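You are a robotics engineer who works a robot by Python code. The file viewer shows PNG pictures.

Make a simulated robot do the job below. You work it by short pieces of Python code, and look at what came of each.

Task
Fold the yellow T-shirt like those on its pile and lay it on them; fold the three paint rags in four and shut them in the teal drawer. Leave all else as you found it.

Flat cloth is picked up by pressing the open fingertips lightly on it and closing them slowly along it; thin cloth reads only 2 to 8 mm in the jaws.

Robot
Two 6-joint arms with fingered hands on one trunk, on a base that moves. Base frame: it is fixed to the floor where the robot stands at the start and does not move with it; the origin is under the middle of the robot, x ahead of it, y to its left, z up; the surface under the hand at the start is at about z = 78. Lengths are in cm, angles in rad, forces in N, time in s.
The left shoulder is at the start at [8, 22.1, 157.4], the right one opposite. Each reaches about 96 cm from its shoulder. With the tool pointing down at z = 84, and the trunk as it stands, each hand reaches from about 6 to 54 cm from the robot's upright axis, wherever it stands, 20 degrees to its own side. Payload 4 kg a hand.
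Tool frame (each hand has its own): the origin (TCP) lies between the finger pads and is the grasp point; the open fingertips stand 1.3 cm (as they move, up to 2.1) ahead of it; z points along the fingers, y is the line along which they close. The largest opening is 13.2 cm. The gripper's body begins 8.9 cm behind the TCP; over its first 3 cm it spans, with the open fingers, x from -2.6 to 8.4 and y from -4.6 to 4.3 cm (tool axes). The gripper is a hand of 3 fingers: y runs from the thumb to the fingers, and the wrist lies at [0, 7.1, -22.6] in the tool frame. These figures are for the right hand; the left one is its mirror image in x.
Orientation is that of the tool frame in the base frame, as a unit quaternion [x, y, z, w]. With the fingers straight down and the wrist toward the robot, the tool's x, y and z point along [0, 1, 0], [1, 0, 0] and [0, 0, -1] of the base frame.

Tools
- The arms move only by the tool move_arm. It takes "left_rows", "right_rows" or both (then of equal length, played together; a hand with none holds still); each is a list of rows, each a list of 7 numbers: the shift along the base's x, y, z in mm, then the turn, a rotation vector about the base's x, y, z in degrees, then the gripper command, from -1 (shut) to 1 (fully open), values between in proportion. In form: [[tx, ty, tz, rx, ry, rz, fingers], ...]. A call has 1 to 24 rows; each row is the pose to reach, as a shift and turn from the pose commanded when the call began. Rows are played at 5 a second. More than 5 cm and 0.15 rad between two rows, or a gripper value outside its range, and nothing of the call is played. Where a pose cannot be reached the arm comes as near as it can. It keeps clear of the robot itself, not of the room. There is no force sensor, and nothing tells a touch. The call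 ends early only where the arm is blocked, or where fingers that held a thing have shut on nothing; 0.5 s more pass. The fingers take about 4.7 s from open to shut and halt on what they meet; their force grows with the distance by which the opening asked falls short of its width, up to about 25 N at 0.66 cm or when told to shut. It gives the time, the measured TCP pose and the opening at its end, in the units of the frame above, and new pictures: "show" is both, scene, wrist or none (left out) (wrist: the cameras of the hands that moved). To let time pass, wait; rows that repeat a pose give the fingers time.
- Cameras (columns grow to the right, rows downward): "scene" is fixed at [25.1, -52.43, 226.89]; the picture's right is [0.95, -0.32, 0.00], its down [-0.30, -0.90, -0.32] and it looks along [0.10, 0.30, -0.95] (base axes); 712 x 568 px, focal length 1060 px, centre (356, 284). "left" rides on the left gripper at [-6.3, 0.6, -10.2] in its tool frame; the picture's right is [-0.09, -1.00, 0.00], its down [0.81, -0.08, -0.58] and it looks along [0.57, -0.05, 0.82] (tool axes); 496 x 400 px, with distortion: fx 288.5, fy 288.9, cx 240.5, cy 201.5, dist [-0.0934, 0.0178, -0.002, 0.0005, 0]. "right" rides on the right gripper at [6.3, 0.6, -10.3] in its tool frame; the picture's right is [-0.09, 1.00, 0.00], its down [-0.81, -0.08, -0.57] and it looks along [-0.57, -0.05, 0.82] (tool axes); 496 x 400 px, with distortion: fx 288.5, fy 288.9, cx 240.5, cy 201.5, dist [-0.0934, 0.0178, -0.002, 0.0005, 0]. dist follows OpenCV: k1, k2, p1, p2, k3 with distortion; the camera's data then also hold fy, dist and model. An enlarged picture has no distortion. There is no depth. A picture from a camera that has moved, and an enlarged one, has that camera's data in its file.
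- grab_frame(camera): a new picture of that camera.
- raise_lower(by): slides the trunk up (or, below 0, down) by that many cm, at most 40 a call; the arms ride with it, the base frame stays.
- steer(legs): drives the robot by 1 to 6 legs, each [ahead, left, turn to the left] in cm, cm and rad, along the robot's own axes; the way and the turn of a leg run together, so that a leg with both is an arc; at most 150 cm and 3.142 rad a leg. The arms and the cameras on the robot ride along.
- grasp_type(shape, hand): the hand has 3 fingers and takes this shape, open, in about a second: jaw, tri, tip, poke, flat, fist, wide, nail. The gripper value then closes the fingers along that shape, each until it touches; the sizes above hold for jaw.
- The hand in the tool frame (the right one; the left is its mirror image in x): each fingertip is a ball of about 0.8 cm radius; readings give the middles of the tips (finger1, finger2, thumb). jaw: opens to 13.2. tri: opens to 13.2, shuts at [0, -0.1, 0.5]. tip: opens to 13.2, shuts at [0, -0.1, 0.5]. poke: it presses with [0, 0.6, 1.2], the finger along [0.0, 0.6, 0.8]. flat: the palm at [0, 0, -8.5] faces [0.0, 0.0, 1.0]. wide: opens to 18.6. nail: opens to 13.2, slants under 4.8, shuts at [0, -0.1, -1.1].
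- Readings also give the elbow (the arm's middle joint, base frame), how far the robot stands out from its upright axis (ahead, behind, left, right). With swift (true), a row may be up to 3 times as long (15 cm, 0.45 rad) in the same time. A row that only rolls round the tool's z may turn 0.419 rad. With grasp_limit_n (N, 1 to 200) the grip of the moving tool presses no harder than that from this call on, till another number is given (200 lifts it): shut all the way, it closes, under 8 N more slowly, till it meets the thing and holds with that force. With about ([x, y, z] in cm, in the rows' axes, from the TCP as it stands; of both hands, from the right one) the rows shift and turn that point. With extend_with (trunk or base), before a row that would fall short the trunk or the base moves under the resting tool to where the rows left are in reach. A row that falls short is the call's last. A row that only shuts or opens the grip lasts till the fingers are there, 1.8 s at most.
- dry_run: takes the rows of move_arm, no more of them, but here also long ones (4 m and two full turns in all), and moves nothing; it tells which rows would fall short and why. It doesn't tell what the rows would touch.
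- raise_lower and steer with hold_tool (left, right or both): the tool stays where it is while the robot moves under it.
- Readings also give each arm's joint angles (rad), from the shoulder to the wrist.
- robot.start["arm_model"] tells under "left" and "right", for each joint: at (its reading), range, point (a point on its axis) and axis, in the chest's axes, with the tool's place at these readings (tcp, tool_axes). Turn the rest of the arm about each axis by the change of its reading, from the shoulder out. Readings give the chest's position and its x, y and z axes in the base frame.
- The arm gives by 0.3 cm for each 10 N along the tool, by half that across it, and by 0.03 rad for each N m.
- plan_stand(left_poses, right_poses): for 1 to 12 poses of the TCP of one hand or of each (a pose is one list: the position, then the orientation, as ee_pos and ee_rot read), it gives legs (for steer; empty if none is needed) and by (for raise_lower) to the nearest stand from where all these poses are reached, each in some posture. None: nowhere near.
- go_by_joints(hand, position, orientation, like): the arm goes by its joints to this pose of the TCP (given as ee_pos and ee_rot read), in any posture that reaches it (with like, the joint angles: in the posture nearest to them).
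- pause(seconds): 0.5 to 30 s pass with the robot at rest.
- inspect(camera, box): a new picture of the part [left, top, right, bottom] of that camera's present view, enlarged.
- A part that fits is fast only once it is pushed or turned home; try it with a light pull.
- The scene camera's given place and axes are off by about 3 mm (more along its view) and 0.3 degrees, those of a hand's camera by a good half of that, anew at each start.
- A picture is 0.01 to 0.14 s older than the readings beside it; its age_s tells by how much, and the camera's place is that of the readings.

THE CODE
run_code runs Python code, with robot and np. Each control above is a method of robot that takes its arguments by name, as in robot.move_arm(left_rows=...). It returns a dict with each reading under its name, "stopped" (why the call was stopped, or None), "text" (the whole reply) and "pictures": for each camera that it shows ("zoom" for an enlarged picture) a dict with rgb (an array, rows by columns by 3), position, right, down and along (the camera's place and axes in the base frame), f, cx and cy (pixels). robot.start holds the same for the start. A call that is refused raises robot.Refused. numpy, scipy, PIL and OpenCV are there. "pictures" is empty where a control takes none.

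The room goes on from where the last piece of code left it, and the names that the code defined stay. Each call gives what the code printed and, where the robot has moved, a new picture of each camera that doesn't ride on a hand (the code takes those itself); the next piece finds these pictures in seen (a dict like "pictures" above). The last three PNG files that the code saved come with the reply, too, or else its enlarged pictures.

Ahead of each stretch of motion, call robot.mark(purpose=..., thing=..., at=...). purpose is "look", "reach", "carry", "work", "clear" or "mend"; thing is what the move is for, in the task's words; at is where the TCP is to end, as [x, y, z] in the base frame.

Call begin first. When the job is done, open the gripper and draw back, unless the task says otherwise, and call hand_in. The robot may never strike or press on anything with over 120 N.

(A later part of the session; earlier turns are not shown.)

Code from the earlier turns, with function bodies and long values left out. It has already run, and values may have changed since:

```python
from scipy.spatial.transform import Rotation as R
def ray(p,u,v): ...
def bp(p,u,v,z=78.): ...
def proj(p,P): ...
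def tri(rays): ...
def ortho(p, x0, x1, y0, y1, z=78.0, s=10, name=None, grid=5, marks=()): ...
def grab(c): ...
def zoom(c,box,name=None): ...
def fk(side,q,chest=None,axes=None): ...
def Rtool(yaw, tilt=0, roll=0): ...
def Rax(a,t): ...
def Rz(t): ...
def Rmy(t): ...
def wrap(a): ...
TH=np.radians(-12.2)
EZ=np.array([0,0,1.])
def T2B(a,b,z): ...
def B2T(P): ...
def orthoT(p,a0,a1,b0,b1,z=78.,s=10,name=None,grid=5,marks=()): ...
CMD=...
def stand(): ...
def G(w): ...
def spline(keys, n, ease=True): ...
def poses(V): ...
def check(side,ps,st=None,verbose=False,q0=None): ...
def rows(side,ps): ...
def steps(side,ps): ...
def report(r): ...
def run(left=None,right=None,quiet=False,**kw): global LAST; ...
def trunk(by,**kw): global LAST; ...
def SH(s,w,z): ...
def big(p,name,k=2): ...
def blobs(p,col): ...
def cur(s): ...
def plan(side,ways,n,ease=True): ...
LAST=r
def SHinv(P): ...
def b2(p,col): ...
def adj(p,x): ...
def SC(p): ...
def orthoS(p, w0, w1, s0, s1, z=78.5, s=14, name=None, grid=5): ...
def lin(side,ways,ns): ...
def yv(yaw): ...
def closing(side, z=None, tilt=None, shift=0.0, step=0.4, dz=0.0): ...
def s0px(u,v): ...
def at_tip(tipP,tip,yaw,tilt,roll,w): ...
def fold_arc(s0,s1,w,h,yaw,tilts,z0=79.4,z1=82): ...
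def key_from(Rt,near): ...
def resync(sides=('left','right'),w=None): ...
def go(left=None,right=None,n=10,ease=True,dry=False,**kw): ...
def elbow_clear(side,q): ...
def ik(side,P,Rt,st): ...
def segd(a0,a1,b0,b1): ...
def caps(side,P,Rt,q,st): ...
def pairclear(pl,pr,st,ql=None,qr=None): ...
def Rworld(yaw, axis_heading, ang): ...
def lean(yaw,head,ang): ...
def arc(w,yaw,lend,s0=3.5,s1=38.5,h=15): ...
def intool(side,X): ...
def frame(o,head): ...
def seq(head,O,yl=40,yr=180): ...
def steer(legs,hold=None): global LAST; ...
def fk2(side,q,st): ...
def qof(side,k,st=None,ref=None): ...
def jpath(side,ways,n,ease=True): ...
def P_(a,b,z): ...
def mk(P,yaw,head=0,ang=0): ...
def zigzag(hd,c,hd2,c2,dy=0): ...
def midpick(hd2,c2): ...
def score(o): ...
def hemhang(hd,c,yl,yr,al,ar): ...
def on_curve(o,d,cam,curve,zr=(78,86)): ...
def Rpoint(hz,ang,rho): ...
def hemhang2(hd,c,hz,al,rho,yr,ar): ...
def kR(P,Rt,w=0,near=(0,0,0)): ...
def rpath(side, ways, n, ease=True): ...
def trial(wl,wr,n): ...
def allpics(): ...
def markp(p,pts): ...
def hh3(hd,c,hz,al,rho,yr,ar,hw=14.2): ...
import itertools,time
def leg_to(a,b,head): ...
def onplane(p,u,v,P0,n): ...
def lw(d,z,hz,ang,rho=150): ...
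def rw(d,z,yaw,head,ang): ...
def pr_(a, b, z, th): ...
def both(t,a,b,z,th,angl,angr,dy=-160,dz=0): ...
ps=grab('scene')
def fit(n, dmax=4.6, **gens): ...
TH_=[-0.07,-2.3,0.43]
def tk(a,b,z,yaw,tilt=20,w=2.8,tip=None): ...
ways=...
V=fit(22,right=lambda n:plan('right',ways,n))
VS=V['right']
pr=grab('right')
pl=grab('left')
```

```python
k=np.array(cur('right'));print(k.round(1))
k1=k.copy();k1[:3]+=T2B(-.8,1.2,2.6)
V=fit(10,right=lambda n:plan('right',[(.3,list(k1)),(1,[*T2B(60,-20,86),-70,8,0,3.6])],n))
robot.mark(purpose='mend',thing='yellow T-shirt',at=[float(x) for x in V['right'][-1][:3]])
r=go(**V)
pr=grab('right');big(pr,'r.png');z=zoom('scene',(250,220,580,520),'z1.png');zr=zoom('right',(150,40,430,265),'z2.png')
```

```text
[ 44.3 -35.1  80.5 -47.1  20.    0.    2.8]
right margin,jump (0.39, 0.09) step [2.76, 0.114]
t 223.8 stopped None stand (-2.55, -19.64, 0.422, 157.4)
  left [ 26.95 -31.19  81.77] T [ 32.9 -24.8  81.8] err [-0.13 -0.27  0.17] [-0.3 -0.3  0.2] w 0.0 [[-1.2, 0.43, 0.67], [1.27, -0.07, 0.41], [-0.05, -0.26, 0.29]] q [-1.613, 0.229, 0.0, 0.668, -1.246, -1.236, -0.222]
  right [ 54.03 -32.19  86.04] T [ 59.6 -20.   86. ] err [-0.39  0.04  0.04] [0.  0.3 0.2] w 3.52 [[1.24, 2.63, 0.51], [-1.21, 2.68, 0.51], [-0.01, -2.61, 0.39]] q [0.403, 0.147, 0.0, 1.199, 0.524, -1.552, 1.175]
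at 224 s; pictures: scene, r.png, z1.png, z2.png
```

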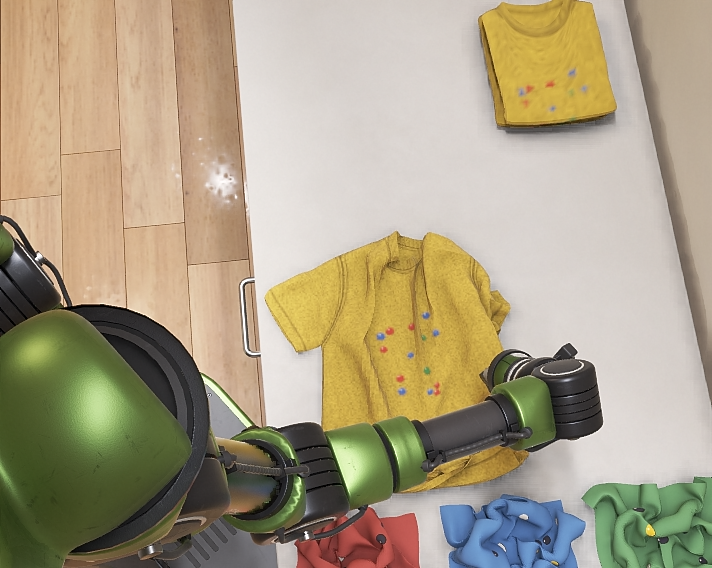

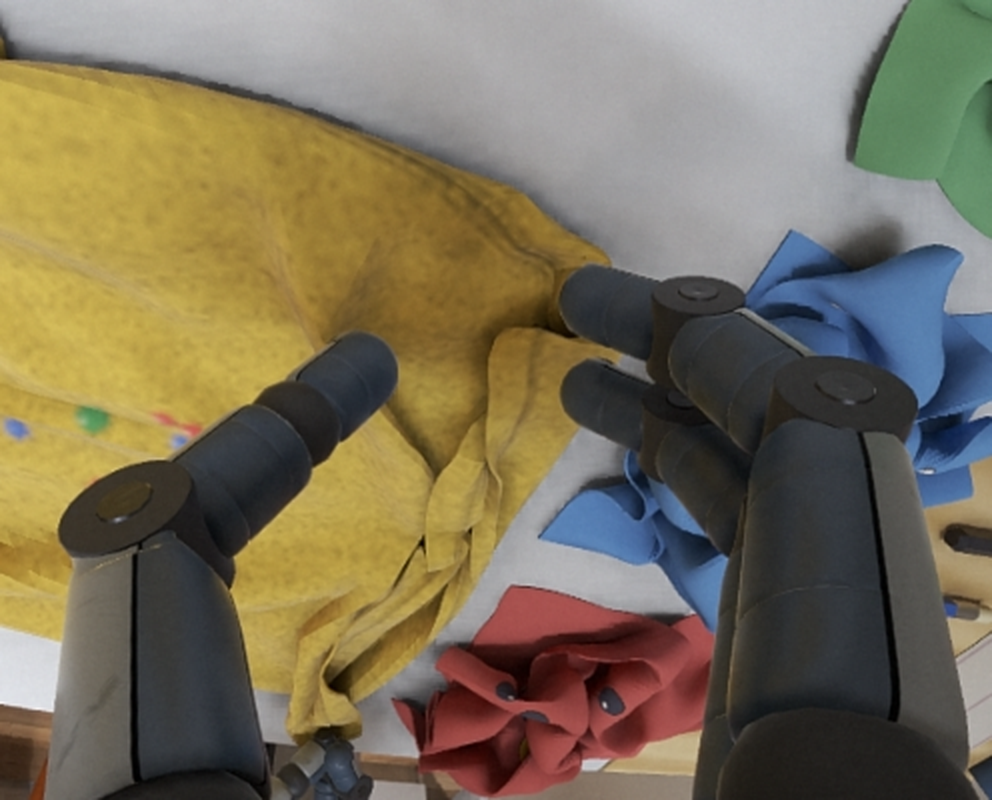

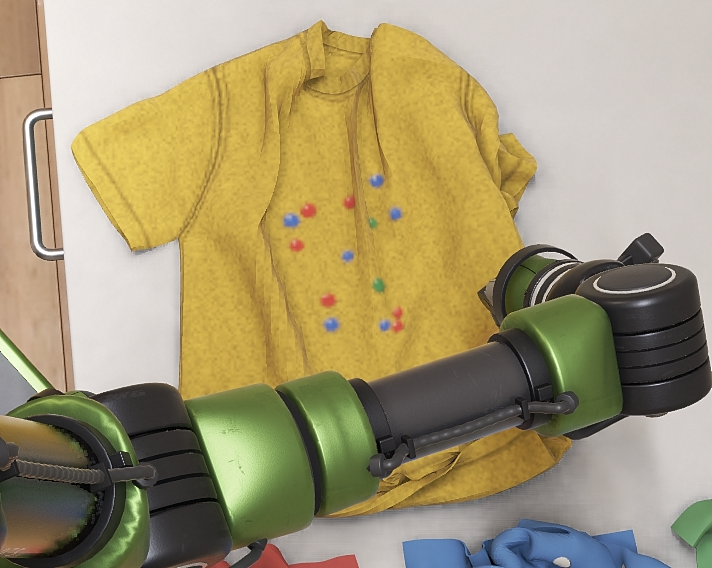

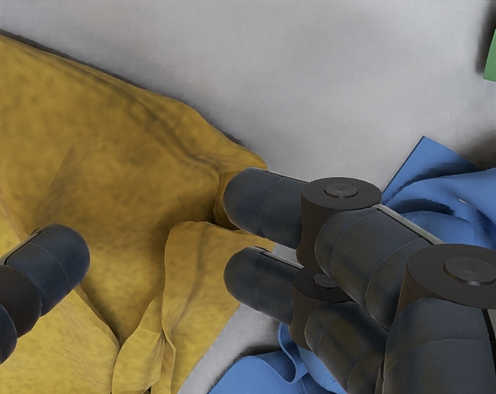

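```python
zs=zoom('scene',(255,215,525,375),'z1.png')
orthoT(SC(zs),24,68,-14,16,78.6,22,'o1.png');
```

```text
at 224 s; pictures: z1.png, o1.png
```

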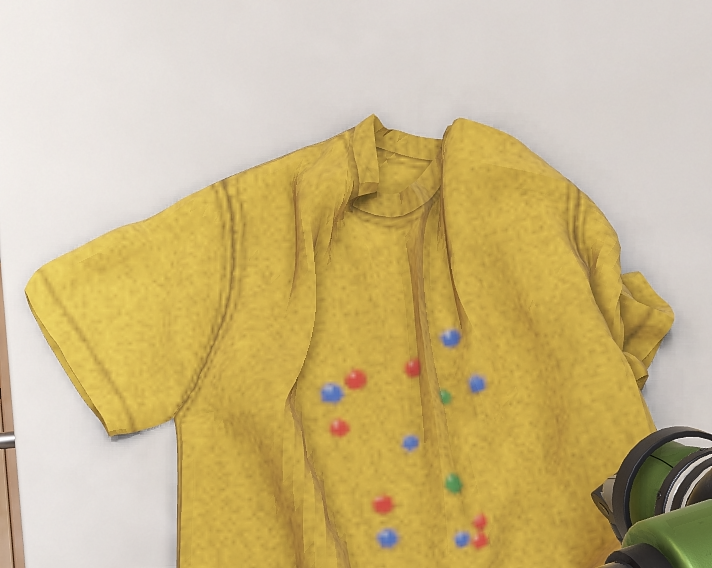

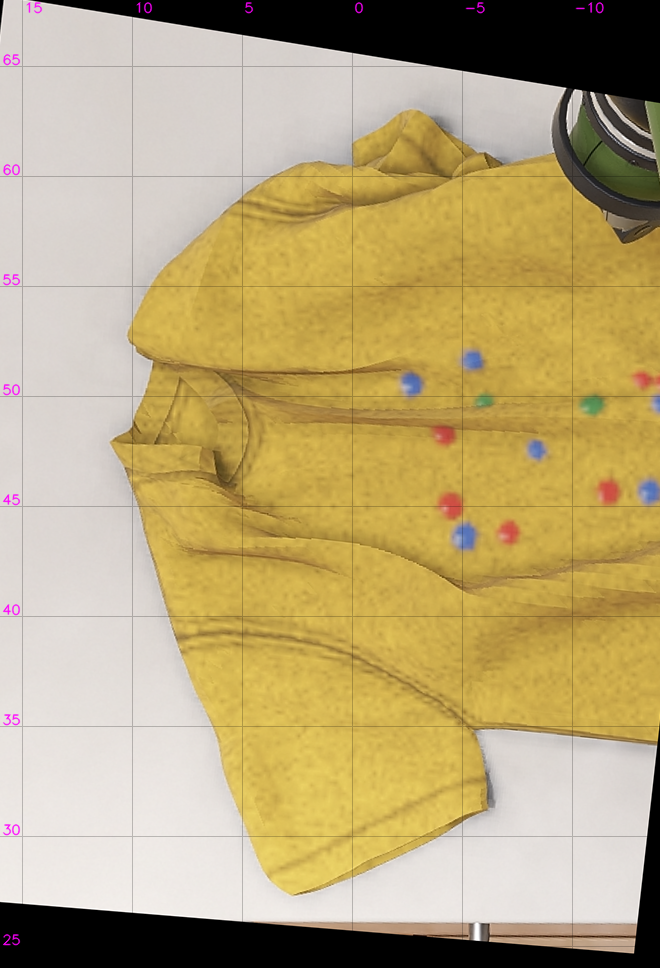

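```python
thd=np.degrees(TH)
def RL_(yaw,lb,lf=0):
    # lean lb toward the collar (+b), lf toward far
    vec=np.radians(lb)*np.cross(-EZ,yv(thd+90))+np.radians(lf)*np.cross(-EZ,yv(thd))
    return R.from_rotvec(vec).as_matrix()@Rtool(yaw)
def shang(yl,yr,b0,lb,lfl,lfr,a0=41):
    L=[(T2B(43.6,7.2,79.4),RL_(yl,0),0)];Rr=[(T2B(55.8,5.3,79.4),RL_(yr,0),0)]
    for b,z,f in((b0+5,100,.6),(b0,123,1),(b0+22,107,.75),(b0+50,80.6,.3)):
        L.append((T2B(a0,b,z),RL_(yl,lb*f,lfl*f),0));Rr.append((T2B(a0+17,b-1,z),RL_(yr,lb*f,lfr*f),0))
    return L,Rr
def zz(yl,yr,b1,a0=41,b2=None):
    b2=b1 if b2 is None else b2
    L=[(T2B(a0,b1,79.4),RL_(yl,0),0)];Rr=[(T2B(a0-2,b1-38,79.4),RL_(yr,0),0)]
    for a,z,lf in((a0,114.5,15),(a0+17.5,96,5),(a0,80.8,-10)):
        L.append((T2B(a,b2,z),RL_(yl,0,lf),0));Rr.append((T2B(a-2,b2-38,z),RL_(yr,0,lf),0))
    return L,Rr
res=[];t0=time.time()
for sa,sb,sh in itertools.product((0,6),(-20,-8,4,14),(-12,0,12,24)):
  B=T2B(sa,sb,0)
  for cz in(143,150,157):
    st=(B[0],B[1],np.radians(sh),cz)
    for yl,yr,b0 in itertools.product((160,-18),(-18,160),(-15,-5)):
        o=pairclear(*shang(yl,yr,b0,30,10,10),st);sc=score(o)
        if sc>0:
            o2=max((pairclear(*zz(yl,y2,b0+50,b2=25),st) for y2 in(160,-18)),key=score)
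            res.append((round(min(sc,score(o2)),2),round(sc,2),sa,sb,sh,cz,yl,yr,b0,o,o2))
res.sort(key=lambda x:(-x[0],-x[1]))
for x in res[:25]:print(x)
print(len(res),time.time()-t0)
```

```text
0 3.842254638671875
at 224 s; pictures: none, as the robot has not moved
```

```python
def marg(side,ps_,st):
    out=[]
    for P,Rt,_ in ps_:
        o=ik(side,P,Rt,st);out.append(round(float(o[0][1]),2) if o else -9)
    return out
for sa,sb,sh,cz in((1.6,-19.7,24,150),(0,-8,12,150),(0,4,0,150),(0,4,12,143),(0,14,-12,150)):
    B=T2B(sa,sb,0);st=(B[0],B[1],np.radians(sh),cz);print(sa,sb,sh,cz)
    for y in(160,-18):
        L,Rr=shang(y,y,-8,30,10,10);L2,R2=zz(y,y,42,b2=25)
        print('  ',y,'L',marg('left',L,st),marg('left',L2,st),'R',marg('right',Rr,st),marg('right',R2,st))
    for yl,yr in itertools.product((160,-18),(-18,160)):print('    ',yl,yr,pairclear(*shang(yl,yr,-8,30,10,10),st)[0])
```

```text
1.6 -19.7 24 150
   160 L [0.27, -0.08, 0.06, 0.26, 0.3] [-9, 0.41, 0.56, 0.65] R [0.61, 0.59, 0.09, 0.66, -9] [0.63, -0.05, 0.49, 0.37]
   -18 L [-9, -0.47, -0.9, -0.5, -9] [-9, -0.56, -9, -9] R [-9, -0.19, -0.49, -0.01, -9] [0.33, -0.65, -0.32, -0.04]
     160 -18 unreach
     160 160 unreach
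     -18 -18 unreach
     -18 160 unreach
0 -8 12 150
   160 L [-0.06, 0.2, -0.12, -0.04, 0.91] [0.75, 0.21, 0.27, 0.35] R [0.75, 0.56, 0.15, 0.71, -9] [0.51, -0.16, 0.42, 0.29]
   -18 L [0.16, -0.48, -0.96, -0.66, 0.25] [-9, -0.73, -9, -9] R [-9, -0.29, -0.59, -0.13, -9] [0.19, -0.79, -0.37, -0.16]
     160 -18 unreach
     160 160 unreach
     -18 -18 unreach
     -18 160 unreach
0 4 0 150
   160 L [0.43, 0.43, 0.04, 0.04, 0.46] [0.58, -0.06, -0.01, -0.02] R [0.82, 0.28, 0.25, 0.64, -9] [0.47, -0.2, 0.13, 0.2]
   -18 L [0.19, -0.4, -0.84, -0.75, 0.08] [0.09, -0.85, -0.17, -0.1] R [-9, -0.37, -0.7, -0.25, -9] [0.08, -0.92, -0.38, -0.22]
     160 -18 unreach
     160 160 unreach
     -18 -18 unreach
     -18 160 unreach
0 4 12 143
   160 L [0.28, 0.28, -0.07, -0.11, 0.47] [0.53, -0.07, -0.03, -0.03] R [0.63, 0.22, 0.05, 0.38, -9] [0.42, -0.44, 0.02, -0.09]
   -18 L [0.01, -0.5, -0.85, -0.85, -0.09] [-0.09, -0.97, -0.21, -0.26] R [-0.09, -0.6, -0.73, -0.43, -9] [-0.13, -0.99, -0.62, -0.44]
     160 -18 unreach
     160 160 unreach
     -18 -18 unreach
     -18 160 unreach
0 14 -12 150
   160 L [0.61, 0.46, 0.12, 0.22, 0.21] [0.25, -0.01, -0.03, 0.09] R [0.57, 0.06, 0.19, 0.47, -9] [0.44, -0.11, -0.1, -0.13]
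   -18 L [0.24, -0.28, -0.66, -0.74, -0.03] [-0.02, -0.87, -0.26, -0.14] R [-9, -0.38, -0.76, -0.33, -9] [0.01, -0.92, -0.33, -0.2]
     160 -18 unreach
     160 160 unreach
     -18 -18 unreach
     -18 160 unreach
at 224 s; pictures: none, as the robot has not moved
```

```python
def bestpose(side,P,yaw,opts,st):
    best=(-9,None,None)
    for lb,lf,dy in opts:
        Rt=RL_(yaw+dy,lb,lf);o=ik(side,P,Rt,st)
        if o:
            m=min(o[0][1],.35)-.001*(abs(lb)+abs(lf)+abs(dy))
            if m>best[0]:best=(m,(P,Rt,0),(lb,lf,dy))
    return best
O0=[(0,0,0),(0,0,-12),(0,0,12)]
Oh=[(lb,lf,0) for lb in(-20,0,20,40) for lf in(0,20,40)]
Om=[(lb,lf,0) for lb in(-15,0,15,30) for lf in(0,15,30)]
Oe=[(lb,lf,dy) for lb in(-15,0,15) for lf in(0,12) for dy in(0,-12,12)]
def evalB(st,yl,yr,b0,af=56):
    L=[];Rr=[];info=[];m=9
    for (aL,aR,b,z),O in zip(((53.7,41.5,7,79.4),(af,af-17,b0+8,105),(af,af-17,b0,123),(af,af-17,b0+22,107),(af,af-17,b0+48,80.6)),(O0,Om,Oh,Om,Oe)):
        l=bestpose('left',T2B(aL,b,z),yl,O,st);r_=bestpose('right',T2B(aR,b,z),yr,O,st)
        m=min(m,l[0],r_[0])
        if m<0:return -1,None,None
        L.append(l[1]);Rr.append(r_[1]);info.append((l[2],r_[2]))
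    o=pairclear(L,Rr,st);return min(m,o[0][0]/10+.1),o,info
res=[];t0=time.time()
for sa,sb,sh,cz in itertools.product((0,7),(0,10,20,30),(-12,-27,-42,-57),(143,150,156)):
    B=T2B(sa,sb,0);st=(B[0],B[1],np.radians(sh),cz)
    for yl,yr in((168,168),(-12,168),(168,-12)):
        sc,o,info=evalB(st,yl,yr,-20)
        if sc>-.5:res.append((round(sc,2),sa,sb,sh,cz,yl,yr,o,info))
res.sort(key=lambda x:-x[0])
for x in res[:14]:print(x)
print(len(res),time.time()-t0)
```

```text
(np.float64(0.02), 7, 20, -42, 156, -12, 168, ((1.0, 0, 'f2', 'f2'), 0.07, 0.28), [((0, 0, 12), (0, 0, 0)), ((-15, 30, 0), (30, 15, 0)), ((-20, 40, 0), (40, 40, 0)), ((-15, 30, 0), (-15, 30, 0)), ((0, 12, 12), (0, 0, 0))])
(-0.02, 7, 30, -57, 156, -12, 168, ((-1.2, 2, 'body', 'body'), 0.12, 0.35), [((0, 0, 12), (0, 0, 12)), ((-15, 30, 0), (0, 0, 0)), ((-20, 40, 0), (-20, 0, 0)), ((-15, 30, 0), (15, 30, 0)), ((0, 12, 12), (0, 0, 0))])
(-0.12, 0, 30, -42, 156, 168, 168, ((-2.2, 0, 'wr', 'body'), 0.2, 0.35), [((0, 0, -12), (0, 0, -12)), ((-15, 0, 0), (0, 15, 0)), ((-20, 0, 0), (-20, 0, 0)), ((0, 0, 0), (30, 30, 0)), ((0, 0, 0), (0, 0, 0))])
(-0.12, 7, 20, -12, 156, 168, 168, ((-2.2, 0, 'wr', 'body'), 0.24, 0.18), [((0, 0, -12), (0, 0, 0)), ((0, 0, 0), (30, 0, 0)), ((-20, 0, 0), (40, 40, 0)), ((0, 0, 0), (-15, 30, 0)), ((0, 0, 0), (0, 0, 0))])
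(-0.13, 0, 20, -57, 156, 168, 168, ((-2.3, 0, 'wr', 'body'), 0.36, 0.25), [((0, 0, 0), (0, 0, -12)), ((0, 0, 0), (0, 30, 0)), ((-20, 0, 0), (0, 40, 0)), ((0, 0, 0), (-15, 30, 0)), ((0, 0, 12), (15, 12, 12))])
(-0.13, 0, 30, -27, 143, 168, 168, ((-2.3, 0, 'wr', 'body'), 0.41, 0.13), [((0, 0, 0), (0, 0, -12)), ((-15, 0, 0), (30, 30, 0)), ((-20, 20, 0), (0, 20, 0)), ((0, 0, 0), (30, 30, 0)), ((0, 0, 0), (0, 0, 0))])
(-0.13, 0, 30, -27, 150, 168, 168, ((-2.3, 0, 'wr', 'body'), 0.21, 0.17), [((0, 0, -12), (0, 0, -12)), ((-15, 0, 0), (0, 15, 0)), ((-20, 20, 0), (20, 40, 0)), ((0, 0, 0), (0, 30, 0)), ((0, 0, 0), (0, 0, 0))])
(-0.13, 7, 10, -42, 156, 168, 168, ((-2.3, 0, 'wr', 'body'), 0.3, 0.21), [((0, 0, 0), (0, 0, 0)), ((0, 0, 0), (-15, 30, 0)), ((0, 20, 0), (40, 40, 0)), ((0, 0, 0), (0, 15, 0)), ((-15, 0, -12), (15, 0, 0))])
(-0.13, 7, 30, -42, 143, 168, 168, ((-2.3, 0, 'wr', 'body'), 0.34, 0.13), [((0, 0, 0), (0, 0, -12)), ((0, 0, 0), (30, 30, 0)), ((-20, 0, 0), (0, 20, 0)), ((0, 15, 0), (30, 30, 0)), ((0, 0, 0), (0, 0, 0))])
(-0.14, 0, 10, -27, 156, 168, 168, ((-2.4, 0, 'fore', 'wr'), 0.38, 0.2), [((0, 0, 0), (0, 0, 0)), ((0, 0, 0), (-15, 30, 0)), ((0, 0, 0), (40, 40, 0)), ((0, 0, 0), (0, 15, 0)), ((0, 0, 12), (15, 12, 12))])
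(-0.14, 0, 20, -42, 156, 168, 168, ((-2.4, 0, 'wr', 'body'), 0.39, 0.33), [((0, 0, 0), (0, 0, 0)), ((0, 0, 0), (0, 30, 0)), ((0, 0, 0), (20, 40, 0)), ((0, 0, 0), (-15, 30, 0)), ((0, 0, 12), (0, 12, 0))])
(-0.14, 0, 30, -42, 143, 168, 168, ((-2.4, 4, 'fore', 'wr'), 0.41, 0.08), [((0, 0, 0), (0, 0, -12)), ((0, 0, 0), (0, 30, 0)), ((-20, 0, 0), (0, 40, 0)), ((-15, 0, 0), (15, 30, 0)), ((0, 0, 0), (0, 0, 0))])
(-0.14, 0, 30, -42, 150, 168, 168, ((-2.4, 0, 'wr', 'body'), 0.44, 0.24), [((0, 0, 0), (0, 0, -12)), ((0, 0, 0), (0, 15, 0)), ((-20, 0, 0), (0, 40, 0)), ((0, 0, 0), (30, 30, 0)), ((0, 0, 0), (0, 0, 0))])
(-0.14, 0, 30, -57, 150, 168, 168, ((-2.4, 0, 'wr', 'body'), 0.36, 0.27), [((0, 0, 0), (0, 0, 12)), ((0, 0, 0), (0, 15, 0)), ((-20, 0, 0), (-20, 20, 0)), ((0, 0, 0), (30, 30, 0)), ((0, 0, 0), (0, 0, 0))])
35 2.216283082962036
at 224 s; pictures: none, as the robot has not moved
```

```python
for px in((555,275),(555,328),(610,262),(618,352),(497,335),(487,420),(520,195),(428,475)):
    print(px,[B2T(bp(pr,px[0]/2,px[1]/2,z_)).round(1) for z_ in(78.6,79.4,80.2)])
zq=zoom('scene',(470,420,560,492),'z1.png');zq2=zoom('right',(225,105,345,205),'z2.png')
for px in((528,451),(521,464)):print(px,B2T(bp(SC(ps),*px,79)).round(1))
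```

```text
(555, 275) [array([ 60.2, -23.8,  78.6]), array([ 60.4, -23.4,  79.4]), array([ 60.6, -23.1,  80.2])]
(555, 328) [array([ 58.5, -24.8,  78.6]), array([ 58.8, -24.4,  79.4]), array([ 59.1, -24. ,  80.2])]
(610, 262) [array([ 61.4, -25.2,  78.6]), array([ 61.5, -24.8,  79.4]), array([ 61.7, -24.4,  80.2])]
(618, 352) [array([ 58.6, -27.5,  78.6]), array([ 58.9, -27. ,  79.4]), array([ 59.2, -26.5,  80.2])]
(497, 335) [array([ 57.5, -23. ,  78.6]), array([ 57.8, -22.7,  79.4]), array([ 58.1, -22.4,  80.2])]
(487, 420) [array([ 54.1, -24.4,  78.6]), array([ 54.6, -24. ,  79.4]), array([ 55. , -23.6,  80.2])]
(520, 195) [array([ 62. , -21.4,  78.6]), array([ 62.1, -21.2,  79.4]), array([ 62.2, -20.9,  80.2])]
(428, 475) [array([ 50.8, -23.4,  78.6]), array([ 51.4, -23. ,  79.4]), array([ 52. , -22.7,  80.2])]
(528, 451) [ 62.1 -24.   79. ]
(521, 464) [ 60.8 -25.7  79. ]
at 224 s; pictures: z1.png, z2.png
```

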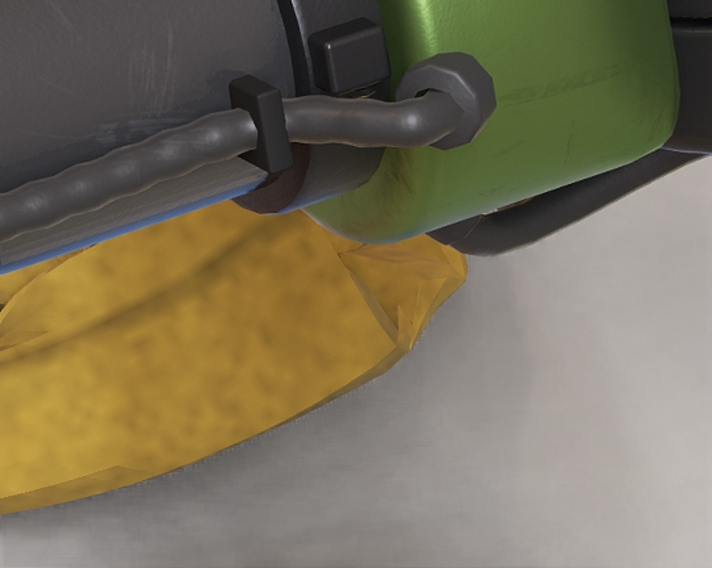

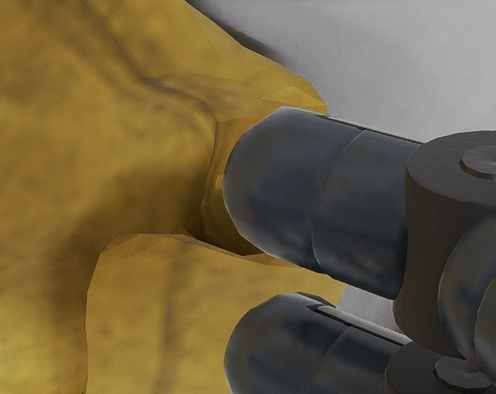

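```python
from scipy.optimize import differential_evolution as DE
def Rbuild(x,near):
    sa,sb,sh,cz,b0,an,ln_b,ln_f,lf_b,lf_f,en_b,en_f,ef_b,ef_f,yn,yf,rot=x
    B=T2B(sa,sb,0);st=(B[0],B[1],np.radians(sh),cz)
    u=T2B(np.cos(np.radians(90+rot)),np.sin(np.radians(90+rot)),0);w=T2B(np.cos(np.radians(rot)),np.sin(np.radians(rot)),0)
    N=[(T2B(39.6,5.5,79.4),RL_(yn,0),0)];Fa=[(T2B(57.6,3.4,79.4),RL_(yf,0),0)]
    C=T2B(an,b0+48,0)
    for d,z,f,g in((-42,104,.6,0),(-48,119,1,0),(-26,103,.6,.4),(0,80.6,0,1)):
        N.append((C+d*u+z*EZ,RL_(yn+rot*(f+g),ln_b*f+en_b*g,ln_f*f+en_f*g),0));Fa.append((C+d*u+22*w+z*EZ,RL_(yf+rot*(f+g),lf_b*f+ef_b*g,lf_f*f+ef_f*g),0))
    return ((N,Fa) if near=='left' else (Fa,N))+(st,)
def Rcost(x,near):
    L,Rr,st=Rbuild(x,near);m=9
    for side,P_ in(('left',L),('right',Rr)):
        q=None
        for P,Rt,_ in P_:
            o=ik(side,P,Rt,st)
            if not o:return 3
            m=min(m,o[0][1])
            if q is not None and np.abs(o[0][0]-q).max()>2.2:return 2
            q=o[0][0]
    if m<0:return 1-m*.3
    c=pairclear(L,Rr,st)[0][0]
    return -min(m,.3,c/20)+.0004*np.abs(x[6:14]).sum()+.001*abs(x[16])
t0=time.time();sol={}
for near,yn,yf in(('left',168,168),('right',168,168),('left',168,-12),('right',168,-12)):
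    bd=[(-2,8),(-22,28),(-50,30),(142,157),(-22,-8),(35,44),(-30,45),(-10,45),(-30,45),(-10,45),(-15,20),(-10,15),(-15,20),(-10,15),(yn-25,yn+25),(yf-25,yf+25),(-12,12)]
    o=DE(Rcost,bd,args=(near,),popsize=6,maxiter=45,seed=1,polish=False,tol=0)
    sol[near,yf]=o.x;print(near,yf,round(o.fun,2),o.x.round(0),pairclear(*Rbuild(o.x,near)),round(time.time()-t0))
```

```text
left 168 0.19 [  1.  22.  -5. 154. -18.  37.  13.  -4. -27.  39.   8.  -4.  14.   5.
 144. 145.  -1.] ((-2.8, 3, 'fore', 'fore'), 0.04, 0.01) 10
right 168 -0.01 [ -1.  20. -26. 150. -10.  40.  24.   5. -14.  27.  14.   5. -11.   0.
 149. 177.  11.] ((1.2, 4, 'fore', 'wr'), 0.14, 0.06) 26
left -12 0.43 [  7.  23.   5. 156. -20.  35. -23.  38. -28.  44.   7.  12.  11.  12.
 145.   8.  -8.] ((-7.1, 1, 'fore', 'up'), 0.02, 0.02) 32
right -12 -0.05 [  4.   8. -30. 153. -21.  41.  17.  -1.   0.  42.  17.   3.   2.   1.
 144.  11.   7.] ((4.3, 2, 'body', 'body'), 0.1, 0.09) 39
at 224 s; pictures: none, as the robot has not moved
```

```python
def pcost(L,Rr,st,cap=.3):
    m=9
    for side,P_ in(('left',L),('right',Rr)):
        q=None
        for P,Rt,_ in P_:
            o=ik(side,P,Rt,st)
            if not o:return 3
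            m=min(m,o[0][1])
            if q is not None and np.abs(o[0][0]-q).max()>2.2:return 2
            q=o[0][0]
    if m<0:return 1-m*.3
    return -min(m,cap,pairclear(L,Rr,st)[0][0]/20)
def B1(x):
    cz,b0,an,ln_b,ln_f,lf_b,lf_f,yn,yf,rot=x
    st=(*stand()[:3],cz)
    u=T2B(np.cos(np.radians(90+rot)),np.sin(np.radians(90+rot)),0);w=T2B(np.cos(np.radians(rot)),np.sin(np.radians(rot)),0)
    N=[(T2B(39.6,5.5,79.4),RL_(yn,0),0)];Fa=[(T2B(57.6,3.4,79.4),RL_(yf,0),0)]
    C=T2B(an,b0+48,0)
    for d,z,f,g in((-40,103,.6,0),(-48,119,1,0),(-26,103,.6,.4)):
        N.append((C+d*u+z*EZ,RL_(yn+rot*(f+g),ln_b*f,ln_f*f),0));Fa.append((C+d*u+22*w+z*EZ,RL_(yf+rot*(f+g),lf_b*f,lf_f*f),0))
    return N,Fa,st
t0=time.time();sol1={}
for yn,yf in((168,168),(168,-12),(168,-90),(100,168),(100,-100)):
    bd=[(142,157),(-21,-17),(35,44),(-30,45),(-10,45),(-30,45),(-10,45),(yn-25,yn+25),(yf-25,yf+25),(-12,12)]
    o=DE(lambda x:pcost(*B1(x))+.0004*np.abs(x[3:7]).sum()+.001*abs(x[9]),bd,popsize=7,maxiter=50,seed=1,polish=False,tol=0)
    sol1[yn,yf]=o.x;print(yn,yf,round(o.fun,2),o.x.round(0),pairclear(*B1(o.x)),round(time.time()-t0))
```

```text
168 168 -0.11 [145. -17.  38. -16.  15.  24.  -1. 187. 185.  -1.] ((2.6, 0, 'body', 'wr'), 0.15, 0.14) 28
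168 -12 -0.02 [149. -18.  44.  -0.  -5.  44.  45. 188. -37.  12.] ((1.7, 1, 'wr', 'fore'), 0.21, 0.07) 34
168 -90 -0.28 [ 156.  -17.   43.  -12.    3.   29.    0.  192. -113.    1.] ((6.0, 2, 'wr', 'up'), 0.32, 0.31) 58
100 168 -0.11 [148. -17.  42.  -7.  -0.  20.  -1. 113. 184.  -4.] ((2.5, 0, 'body', 'wr'), 0.13, 0.13) 82
100 -100 -0.29 [ 156.  -17.   44.   -1.    0.   23.    0.  108. -122.   -0.] ((6.1, 2, 'f2', 'fore'), 0.31, 0.34) 111
at 224 s; pictures: none, as the robot has not moved
```

```python
st=stand()
for hz_,an_,rho in((-25,45,180),(-35,45,185),(-15,50,170)):
  Lp=(T2B(32,-23.5,89),Rpoint(hz_,an_,rho),0)
  for yaw in(-102,-90):
    for lb,lf in((0,-25),(15,-25),(15,-15)):
        Rr=[(T2B(44,-25,93),RL_(yaw,lb,lf),0),(T2B(39.5,-25,83.5),RL_(yaw,lb,lf),0)]
        print(hz_,an_,rho,yaw,lb,lf,pairclear([Lp]*2,Rr,st))
```

```text
-25 45 180 -102 0 -25 ((3.1, 1, 'wr', 'up'), 0.25, 0.17)
-25 45 180 -102 15 -25 ((3.1, 1, 'wr', 'up'), 0.25, 0.1)
-25 45 180 -102 15 -15 ((2.7, 0, 'wr', 'up'), 0.25, 0.19)
-25 45 180 -90 0 -25 ((3.3, 1, 'wr', 'up'), 0.25, 0.05)
-25 45 180 -90 15 -25 ((3.7, 1, 'wr', 'up'), 0.25, -0.01)
-25 45 180 -90 15 -15 ((2.7, 1, 'wr', 'up'), 0.25, 0.07)
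-35 45 185 -102 0 -25 ((4.8, 1, 'tip', 'tip'), 0.29, 0.17)
-35 45 185 -102 15 -25 ((4.6, 1, 'tip', 'tip'), 0.29, 0.1)
-35 45 185 -102 15 -15 ((4.3, 1, 'wr', 'up'), 0.29, 0.19)
-35 45 185 -90 0 -25 ((4.2, 1, 'tip', 'f2'), 0.29, 0.05)
-35 45 185 -90 15 -25 ((4.2, 1, 'tip', 'tip'), 0.29, -0.01)
-35 45 185 -90 15 -15 ((3.5, 1, 'tip', 'f2'), 0.29, 0.07)
-15 50 170 -102 0 -25 ((2.7, 1, 'wr', 'up'), 0.22, 0.17)
-15 50 170 -102 15 -25 ((2.8, 1, 'wr', 'up'), 0.22, 0.1)
-15 50 170 -102 15 -15 ((2.3, 1, 'wr', 'fore'), 0.22, 0.19)
-15 50 170 -90 0 -25 ((2.9, 1, 'wr', 'up'), 0.22, 0.05)
-15 50 170 -90 15 -25 ((3.2, 1, 'wr', 'up'), 0.22, -0.01)
-15 50 170 -90 15 -15 ((2.6, 1, 'wr', 'up'), 0.22, 0.07)
at 224 s; pictures: none, as the robot has not moved
```

```python
V=fit(10,left=lambda n:rpath('left',[(1,T2B(31.5,-24,88.5),Rpoint(-38,45,190),0)],n),
      right=lambda n:rpath('right',[(.5,T2B(55,-21.5,91),RL_(-88,0,-8),5),(1,T2B(47,-24,91),RL_(-102,6,-20),6)],n))
print(pairclear(poses(V['left']),poses(V['right']),stand()))
robot.mark(purpose='reach',thing='yellow T-shirt',at=[float(x) for x in T2B(40,-25,83.5)])
r=go(**V)
pr=grab('right');pl=grab('left');ps=grab('scene');big(pr,'r.png');big(pl,'l.png')
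```

```text
((6.9, 9, 'wr', 'up'), 0.26, 0.26)
left margin,jump (0.26, 0.09) step [0.88, 0.022]
right margin,jump (0.26, 0.09) step [2.22, 0.098]
t 227.1 stopped None stand (-2.55, -19.64, 0.422, 157.4)
  left [ 25.59 -30.23  88.68] T [ 31.4 -24.1  88.7] err [-0.13 -0.12  0.18] [ 0.  -0.7  0.1] w 0.0 [[-1.2, 0.43, 0.67], [1.27, -0.07, 0.41], [-0.05, -0.26, 0.29]] q [-1.595, -0.07, 0.0, 1.264, -1.201, -1.176, -0.426]
  right [ 40.47 -33.28  91.02] T [ 46.6 -24.   91. ] err [-0.4   0.11  0.02] [-0.1  0.1 -0.1] w 5.87 [[1.15, 3.8, 0.51], [-1.21, 3.69, 0.51], [-0.04, -3.81, 0.35]] q [0.648, -0.11, 0.0, 1.548, 0.81, -1.744, 1.707]
at 227 s; pictures: scene, r.png, l.png
```

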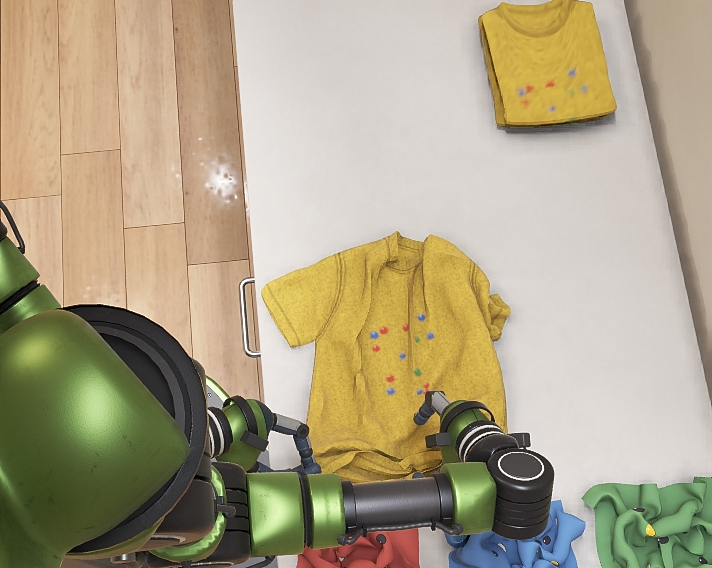

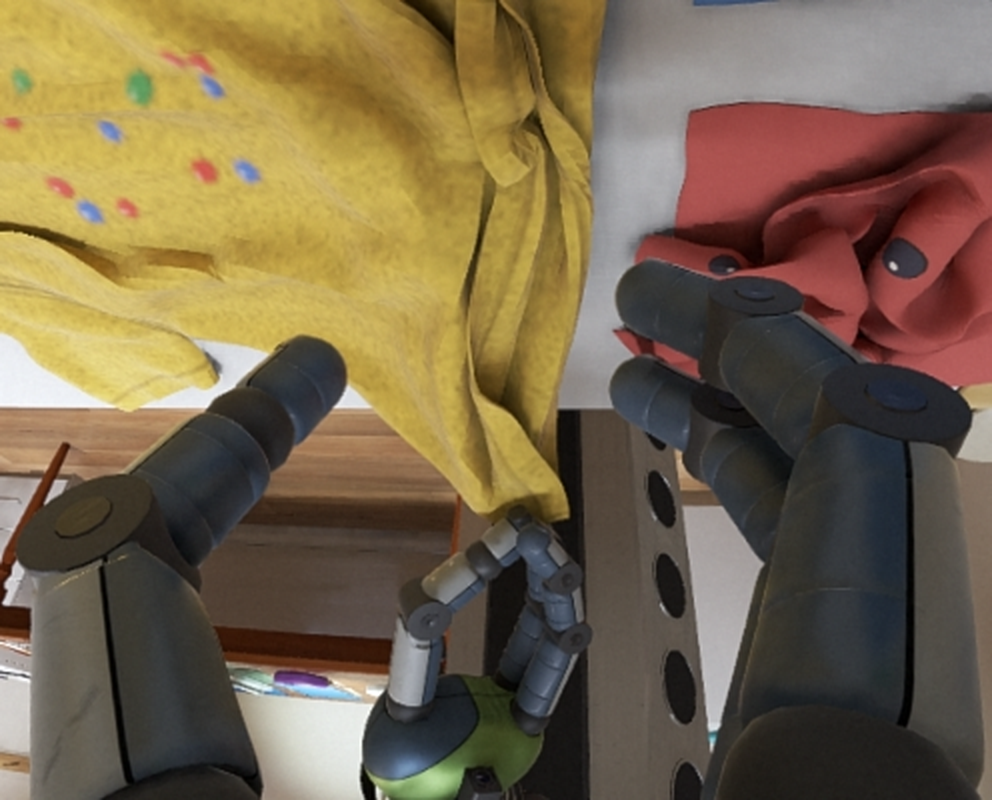

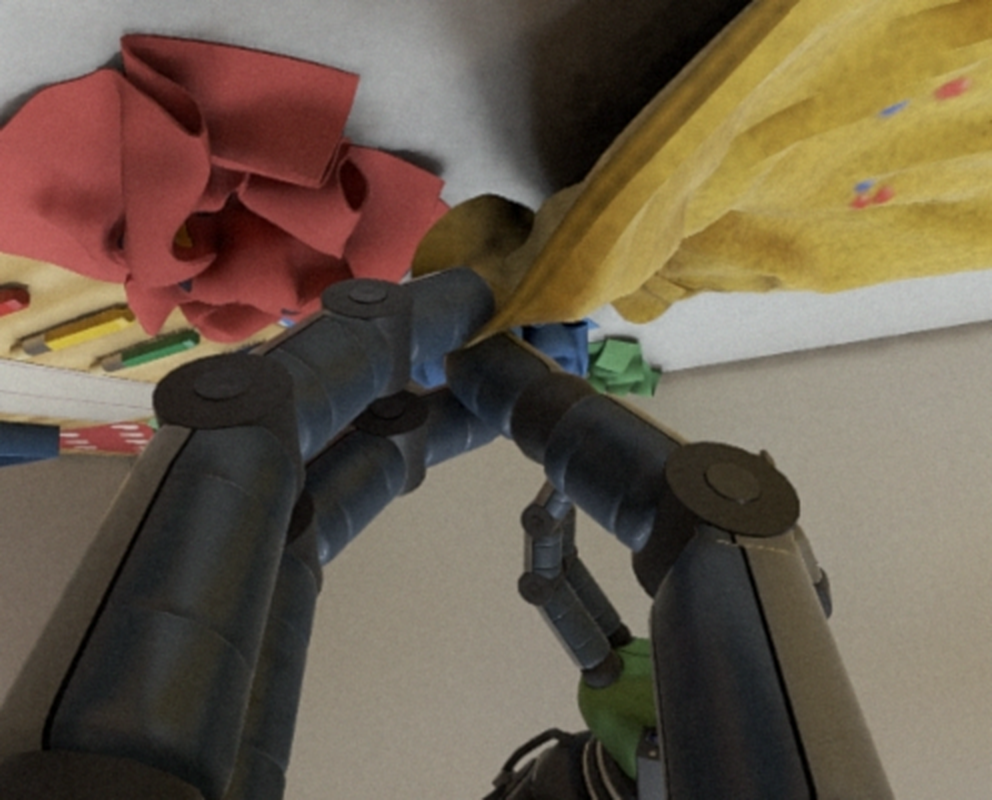

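```python
zr=zoom('right',(150,0,400,280),'z1.png');zs=zoom('scene',(295,420,415,500),'z2.png')
print(zr['rgb'].shape,zs['rgb'].shape)
```

```text
(394, 496, 3) (568, 712, 3)
at 227 s; pictures: z1.png, z2.png
```

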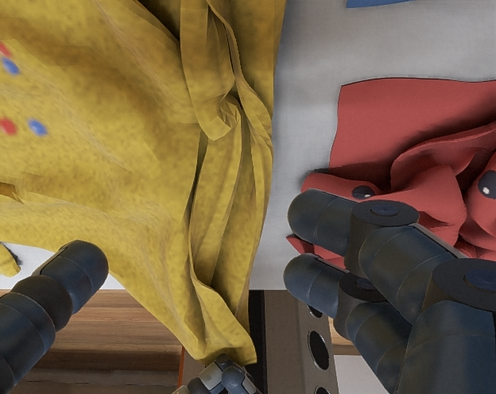

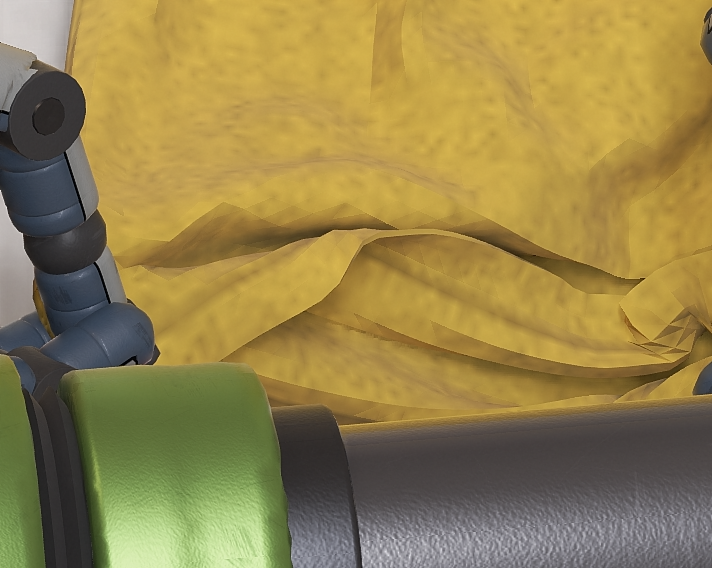

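```python
SZ=SC(zs)
def epi(pA,pxA,pB,zs_=(79,81,83,85,87)):
    for z_ in zs_:
        X=bp(pA,*pxA,z_);print('   z',z_,B2T(X).round(1),proj(pB,X[None])[0].round(0))
for px in((193,285),(190,235),(200,165),(250,290),(256,200),(243,150),(250,345)):
    print(px);epi(zr,px,SZ)
print(B2T(np.array(LAST['left_ee_pos'])+CMD['left']['R']@np.array([-.6,.1,.5])))
```

```text
(193, 285)
   z 79 [ 28.  -20.9  79. ] [-70. 257.]
   z 81 [ 30.9 -21.3  81. ] [ 50. 250.]
   z 83 [ 33.8 -21.8  83. ] [174. 243.]
   z 85 [ 36.7 -22.3  85. ] [301. 236.]
   z 87 [ 39.6 -22.8  87. ] [431. 228.]
(190, 235)
   z 79 [ 34.6 -21.4  79. ] [212. 249.]
   z 81 [ 36.8 -21.8  81. ] [306. 242.]
   z 83 [ 39.  -22.2  83. ] [403. 236.]
   z 85 [ 41.3 -22.7  85. ] [503. 229.]
   z 87 [ 43.5 -23.1  87. ] [606. 222.]
(200, 165)
   z 79 [ 40.9 -22.8  79. ] [485. 277.]
   z 81 [ 42.5 -23.1  81. ] [555. 268.]
   z 83 [ 44.1 -23.3  83. ] [626. 259.]
   z 85 [ 45.6 -23.6  85. ] [700. 250.]
   z 87 [ 47.2 -23.9  87. ] [775. 240.]
(250, 290)
   z 79 [ 27.2 -25.9  79. ] [-85. 477.]
   z 81 [ 30.2 -25.9  81. ] [ 38. 450.]
   z 83 [ 33.2 -25.8  83. ] [164. 422.]
   z 85 [ 36.1 -25.8  85. ] [293. 393.]
   z 87 [ 39.1 -25.8  87. ] [426. 363.]
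(256, 200)
   z 79 [ 37.9 -26.2  79. ] [375. 439.]
   z 81 [ 39.8 -26.2  81. ] [455. 415.]
   z 83 [ 41.7 -26.1  83. ] [538. 391.]
   z 85 [ 43.5 -26.   85. ] [622. 365.]
   z 87 [ 45.4 -25.9  87. ] [709. 340.]
(243, 150)
   z 79 [ 41.9 -25.4  79. ] [538. 385.]
   z 81 [ 43.3 -25.4  81. ] [603. 366.]
   z 83 [ 44.8 -25.4  83. ] [670. 346.]
   z 85 [ 46.3 -25.4  85. ] [739. 327.]
   z 87 [ 47.7 -25.5  87. ] [809. 306.]
(250, 345)
   z 79 [ 16. -26.  79.] [-565.  535.]
   z 81 [ 20.2 -26.   81. ] [-397.  502.]
   z 83 [ 24.3 -25.9  83. ] [-225.  469.]
   z 85 [ 28.4 -25.9  85. ] [-49. 434.]
   z 87 [ 32.6 -25.8  87. ] [131. 399.]
[ 31.33399175 -24.1010275   87.89634928]
at 227 s; pictures: none, as the robot has not moved
```

```python
for yaw,lb,lf in((-108,20,-22),(-115,20,-22),(-108,20,-15),(-115,20,-30)):
    Rg=RL_(yaw,lb,lf);print(yaw,lb,lf,pairclear([(T2B(30.5,-24,92),Rpoint(-40,45,190),0)]*2,[(T2B(37.5,-24.3,86.5)-4*Rg[:,2],Rg,0),(T2B(37.5,-24.3,86.5)+1.3*Rg[:,2],Rg,0)],stand()))
Rg=RL_(-108,18,-22)
V=fit(7,left=lambda n:rpath('left',[(1,T2B(30.5,-24,92),Rpoint(-40,45,190),0)],n),
      right=lambda n:rpath('right',[(1,T2B(41.5,-25.3,91),Rg,5.6)],n))
print(pairclear(poses(V['left']),poses(V['right']),stand()))
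r=go(**V)
pr=grab('right');pl=grab('left');ps=grab('scene');big(pr,'r.png');big(pl,'l.png');zs=zoom('scene',(295,420,415,500),'z2.png')
```

```text
-108 20 -22 ((2.8, 0, 'wr', 'up'), 0.27, 0.16)
-115 20 -22 ((2.6, 0, 'wr', 'up'), 0.27, 0.15)
-108 20 -15 ((2.5, 0, 'wr', 'up'), 0.27, 0.08)
-115 20 -30 ((3.4, 1, 'wr', 'up'), 0.27, 0.19)
((3.3, 6, 'wr', 'up'), 0.27, 0.19)
left margin,jump (0.27, 0.04) step [0.69, 0.007]
right margin,jump (0.19, 0.04) step [1.08, 0.042]
t 229.0 stopped None stand (-2.55, -19.64, 0.422, 157.4)
  left [ 24.62 -30.    92.16] T [ 30.4 -24.1  92.2] err [-0.12 -0.1   0.16] [ 0.  -0.5  0.1] w 0.0 [[-1.2, 0.43, 0.67], [1.27, -0.07, 0.41], [-0.05, -0.26, 0.29]] q [-1.604, -0.141, 0.0, 1.449, -1.159, -1.197, -0.552]
  right [ 34.79 -33.44  91.09] T [ 41.1 -25.3  91.1] err [-0.43  0.06  0.09] [ 0.   0.1 -0. ] w 5.59 [[1.22, 3.54, 0.51], [-1.24, 3.62, 0.49], [0.04, -3.74, 0.42]] q [0.852, -0.227, 0.0, 1.587, 0.942, -1.822, 1.637]
at 229 s; pictures: scene, r.png, l.png, z2.png
```

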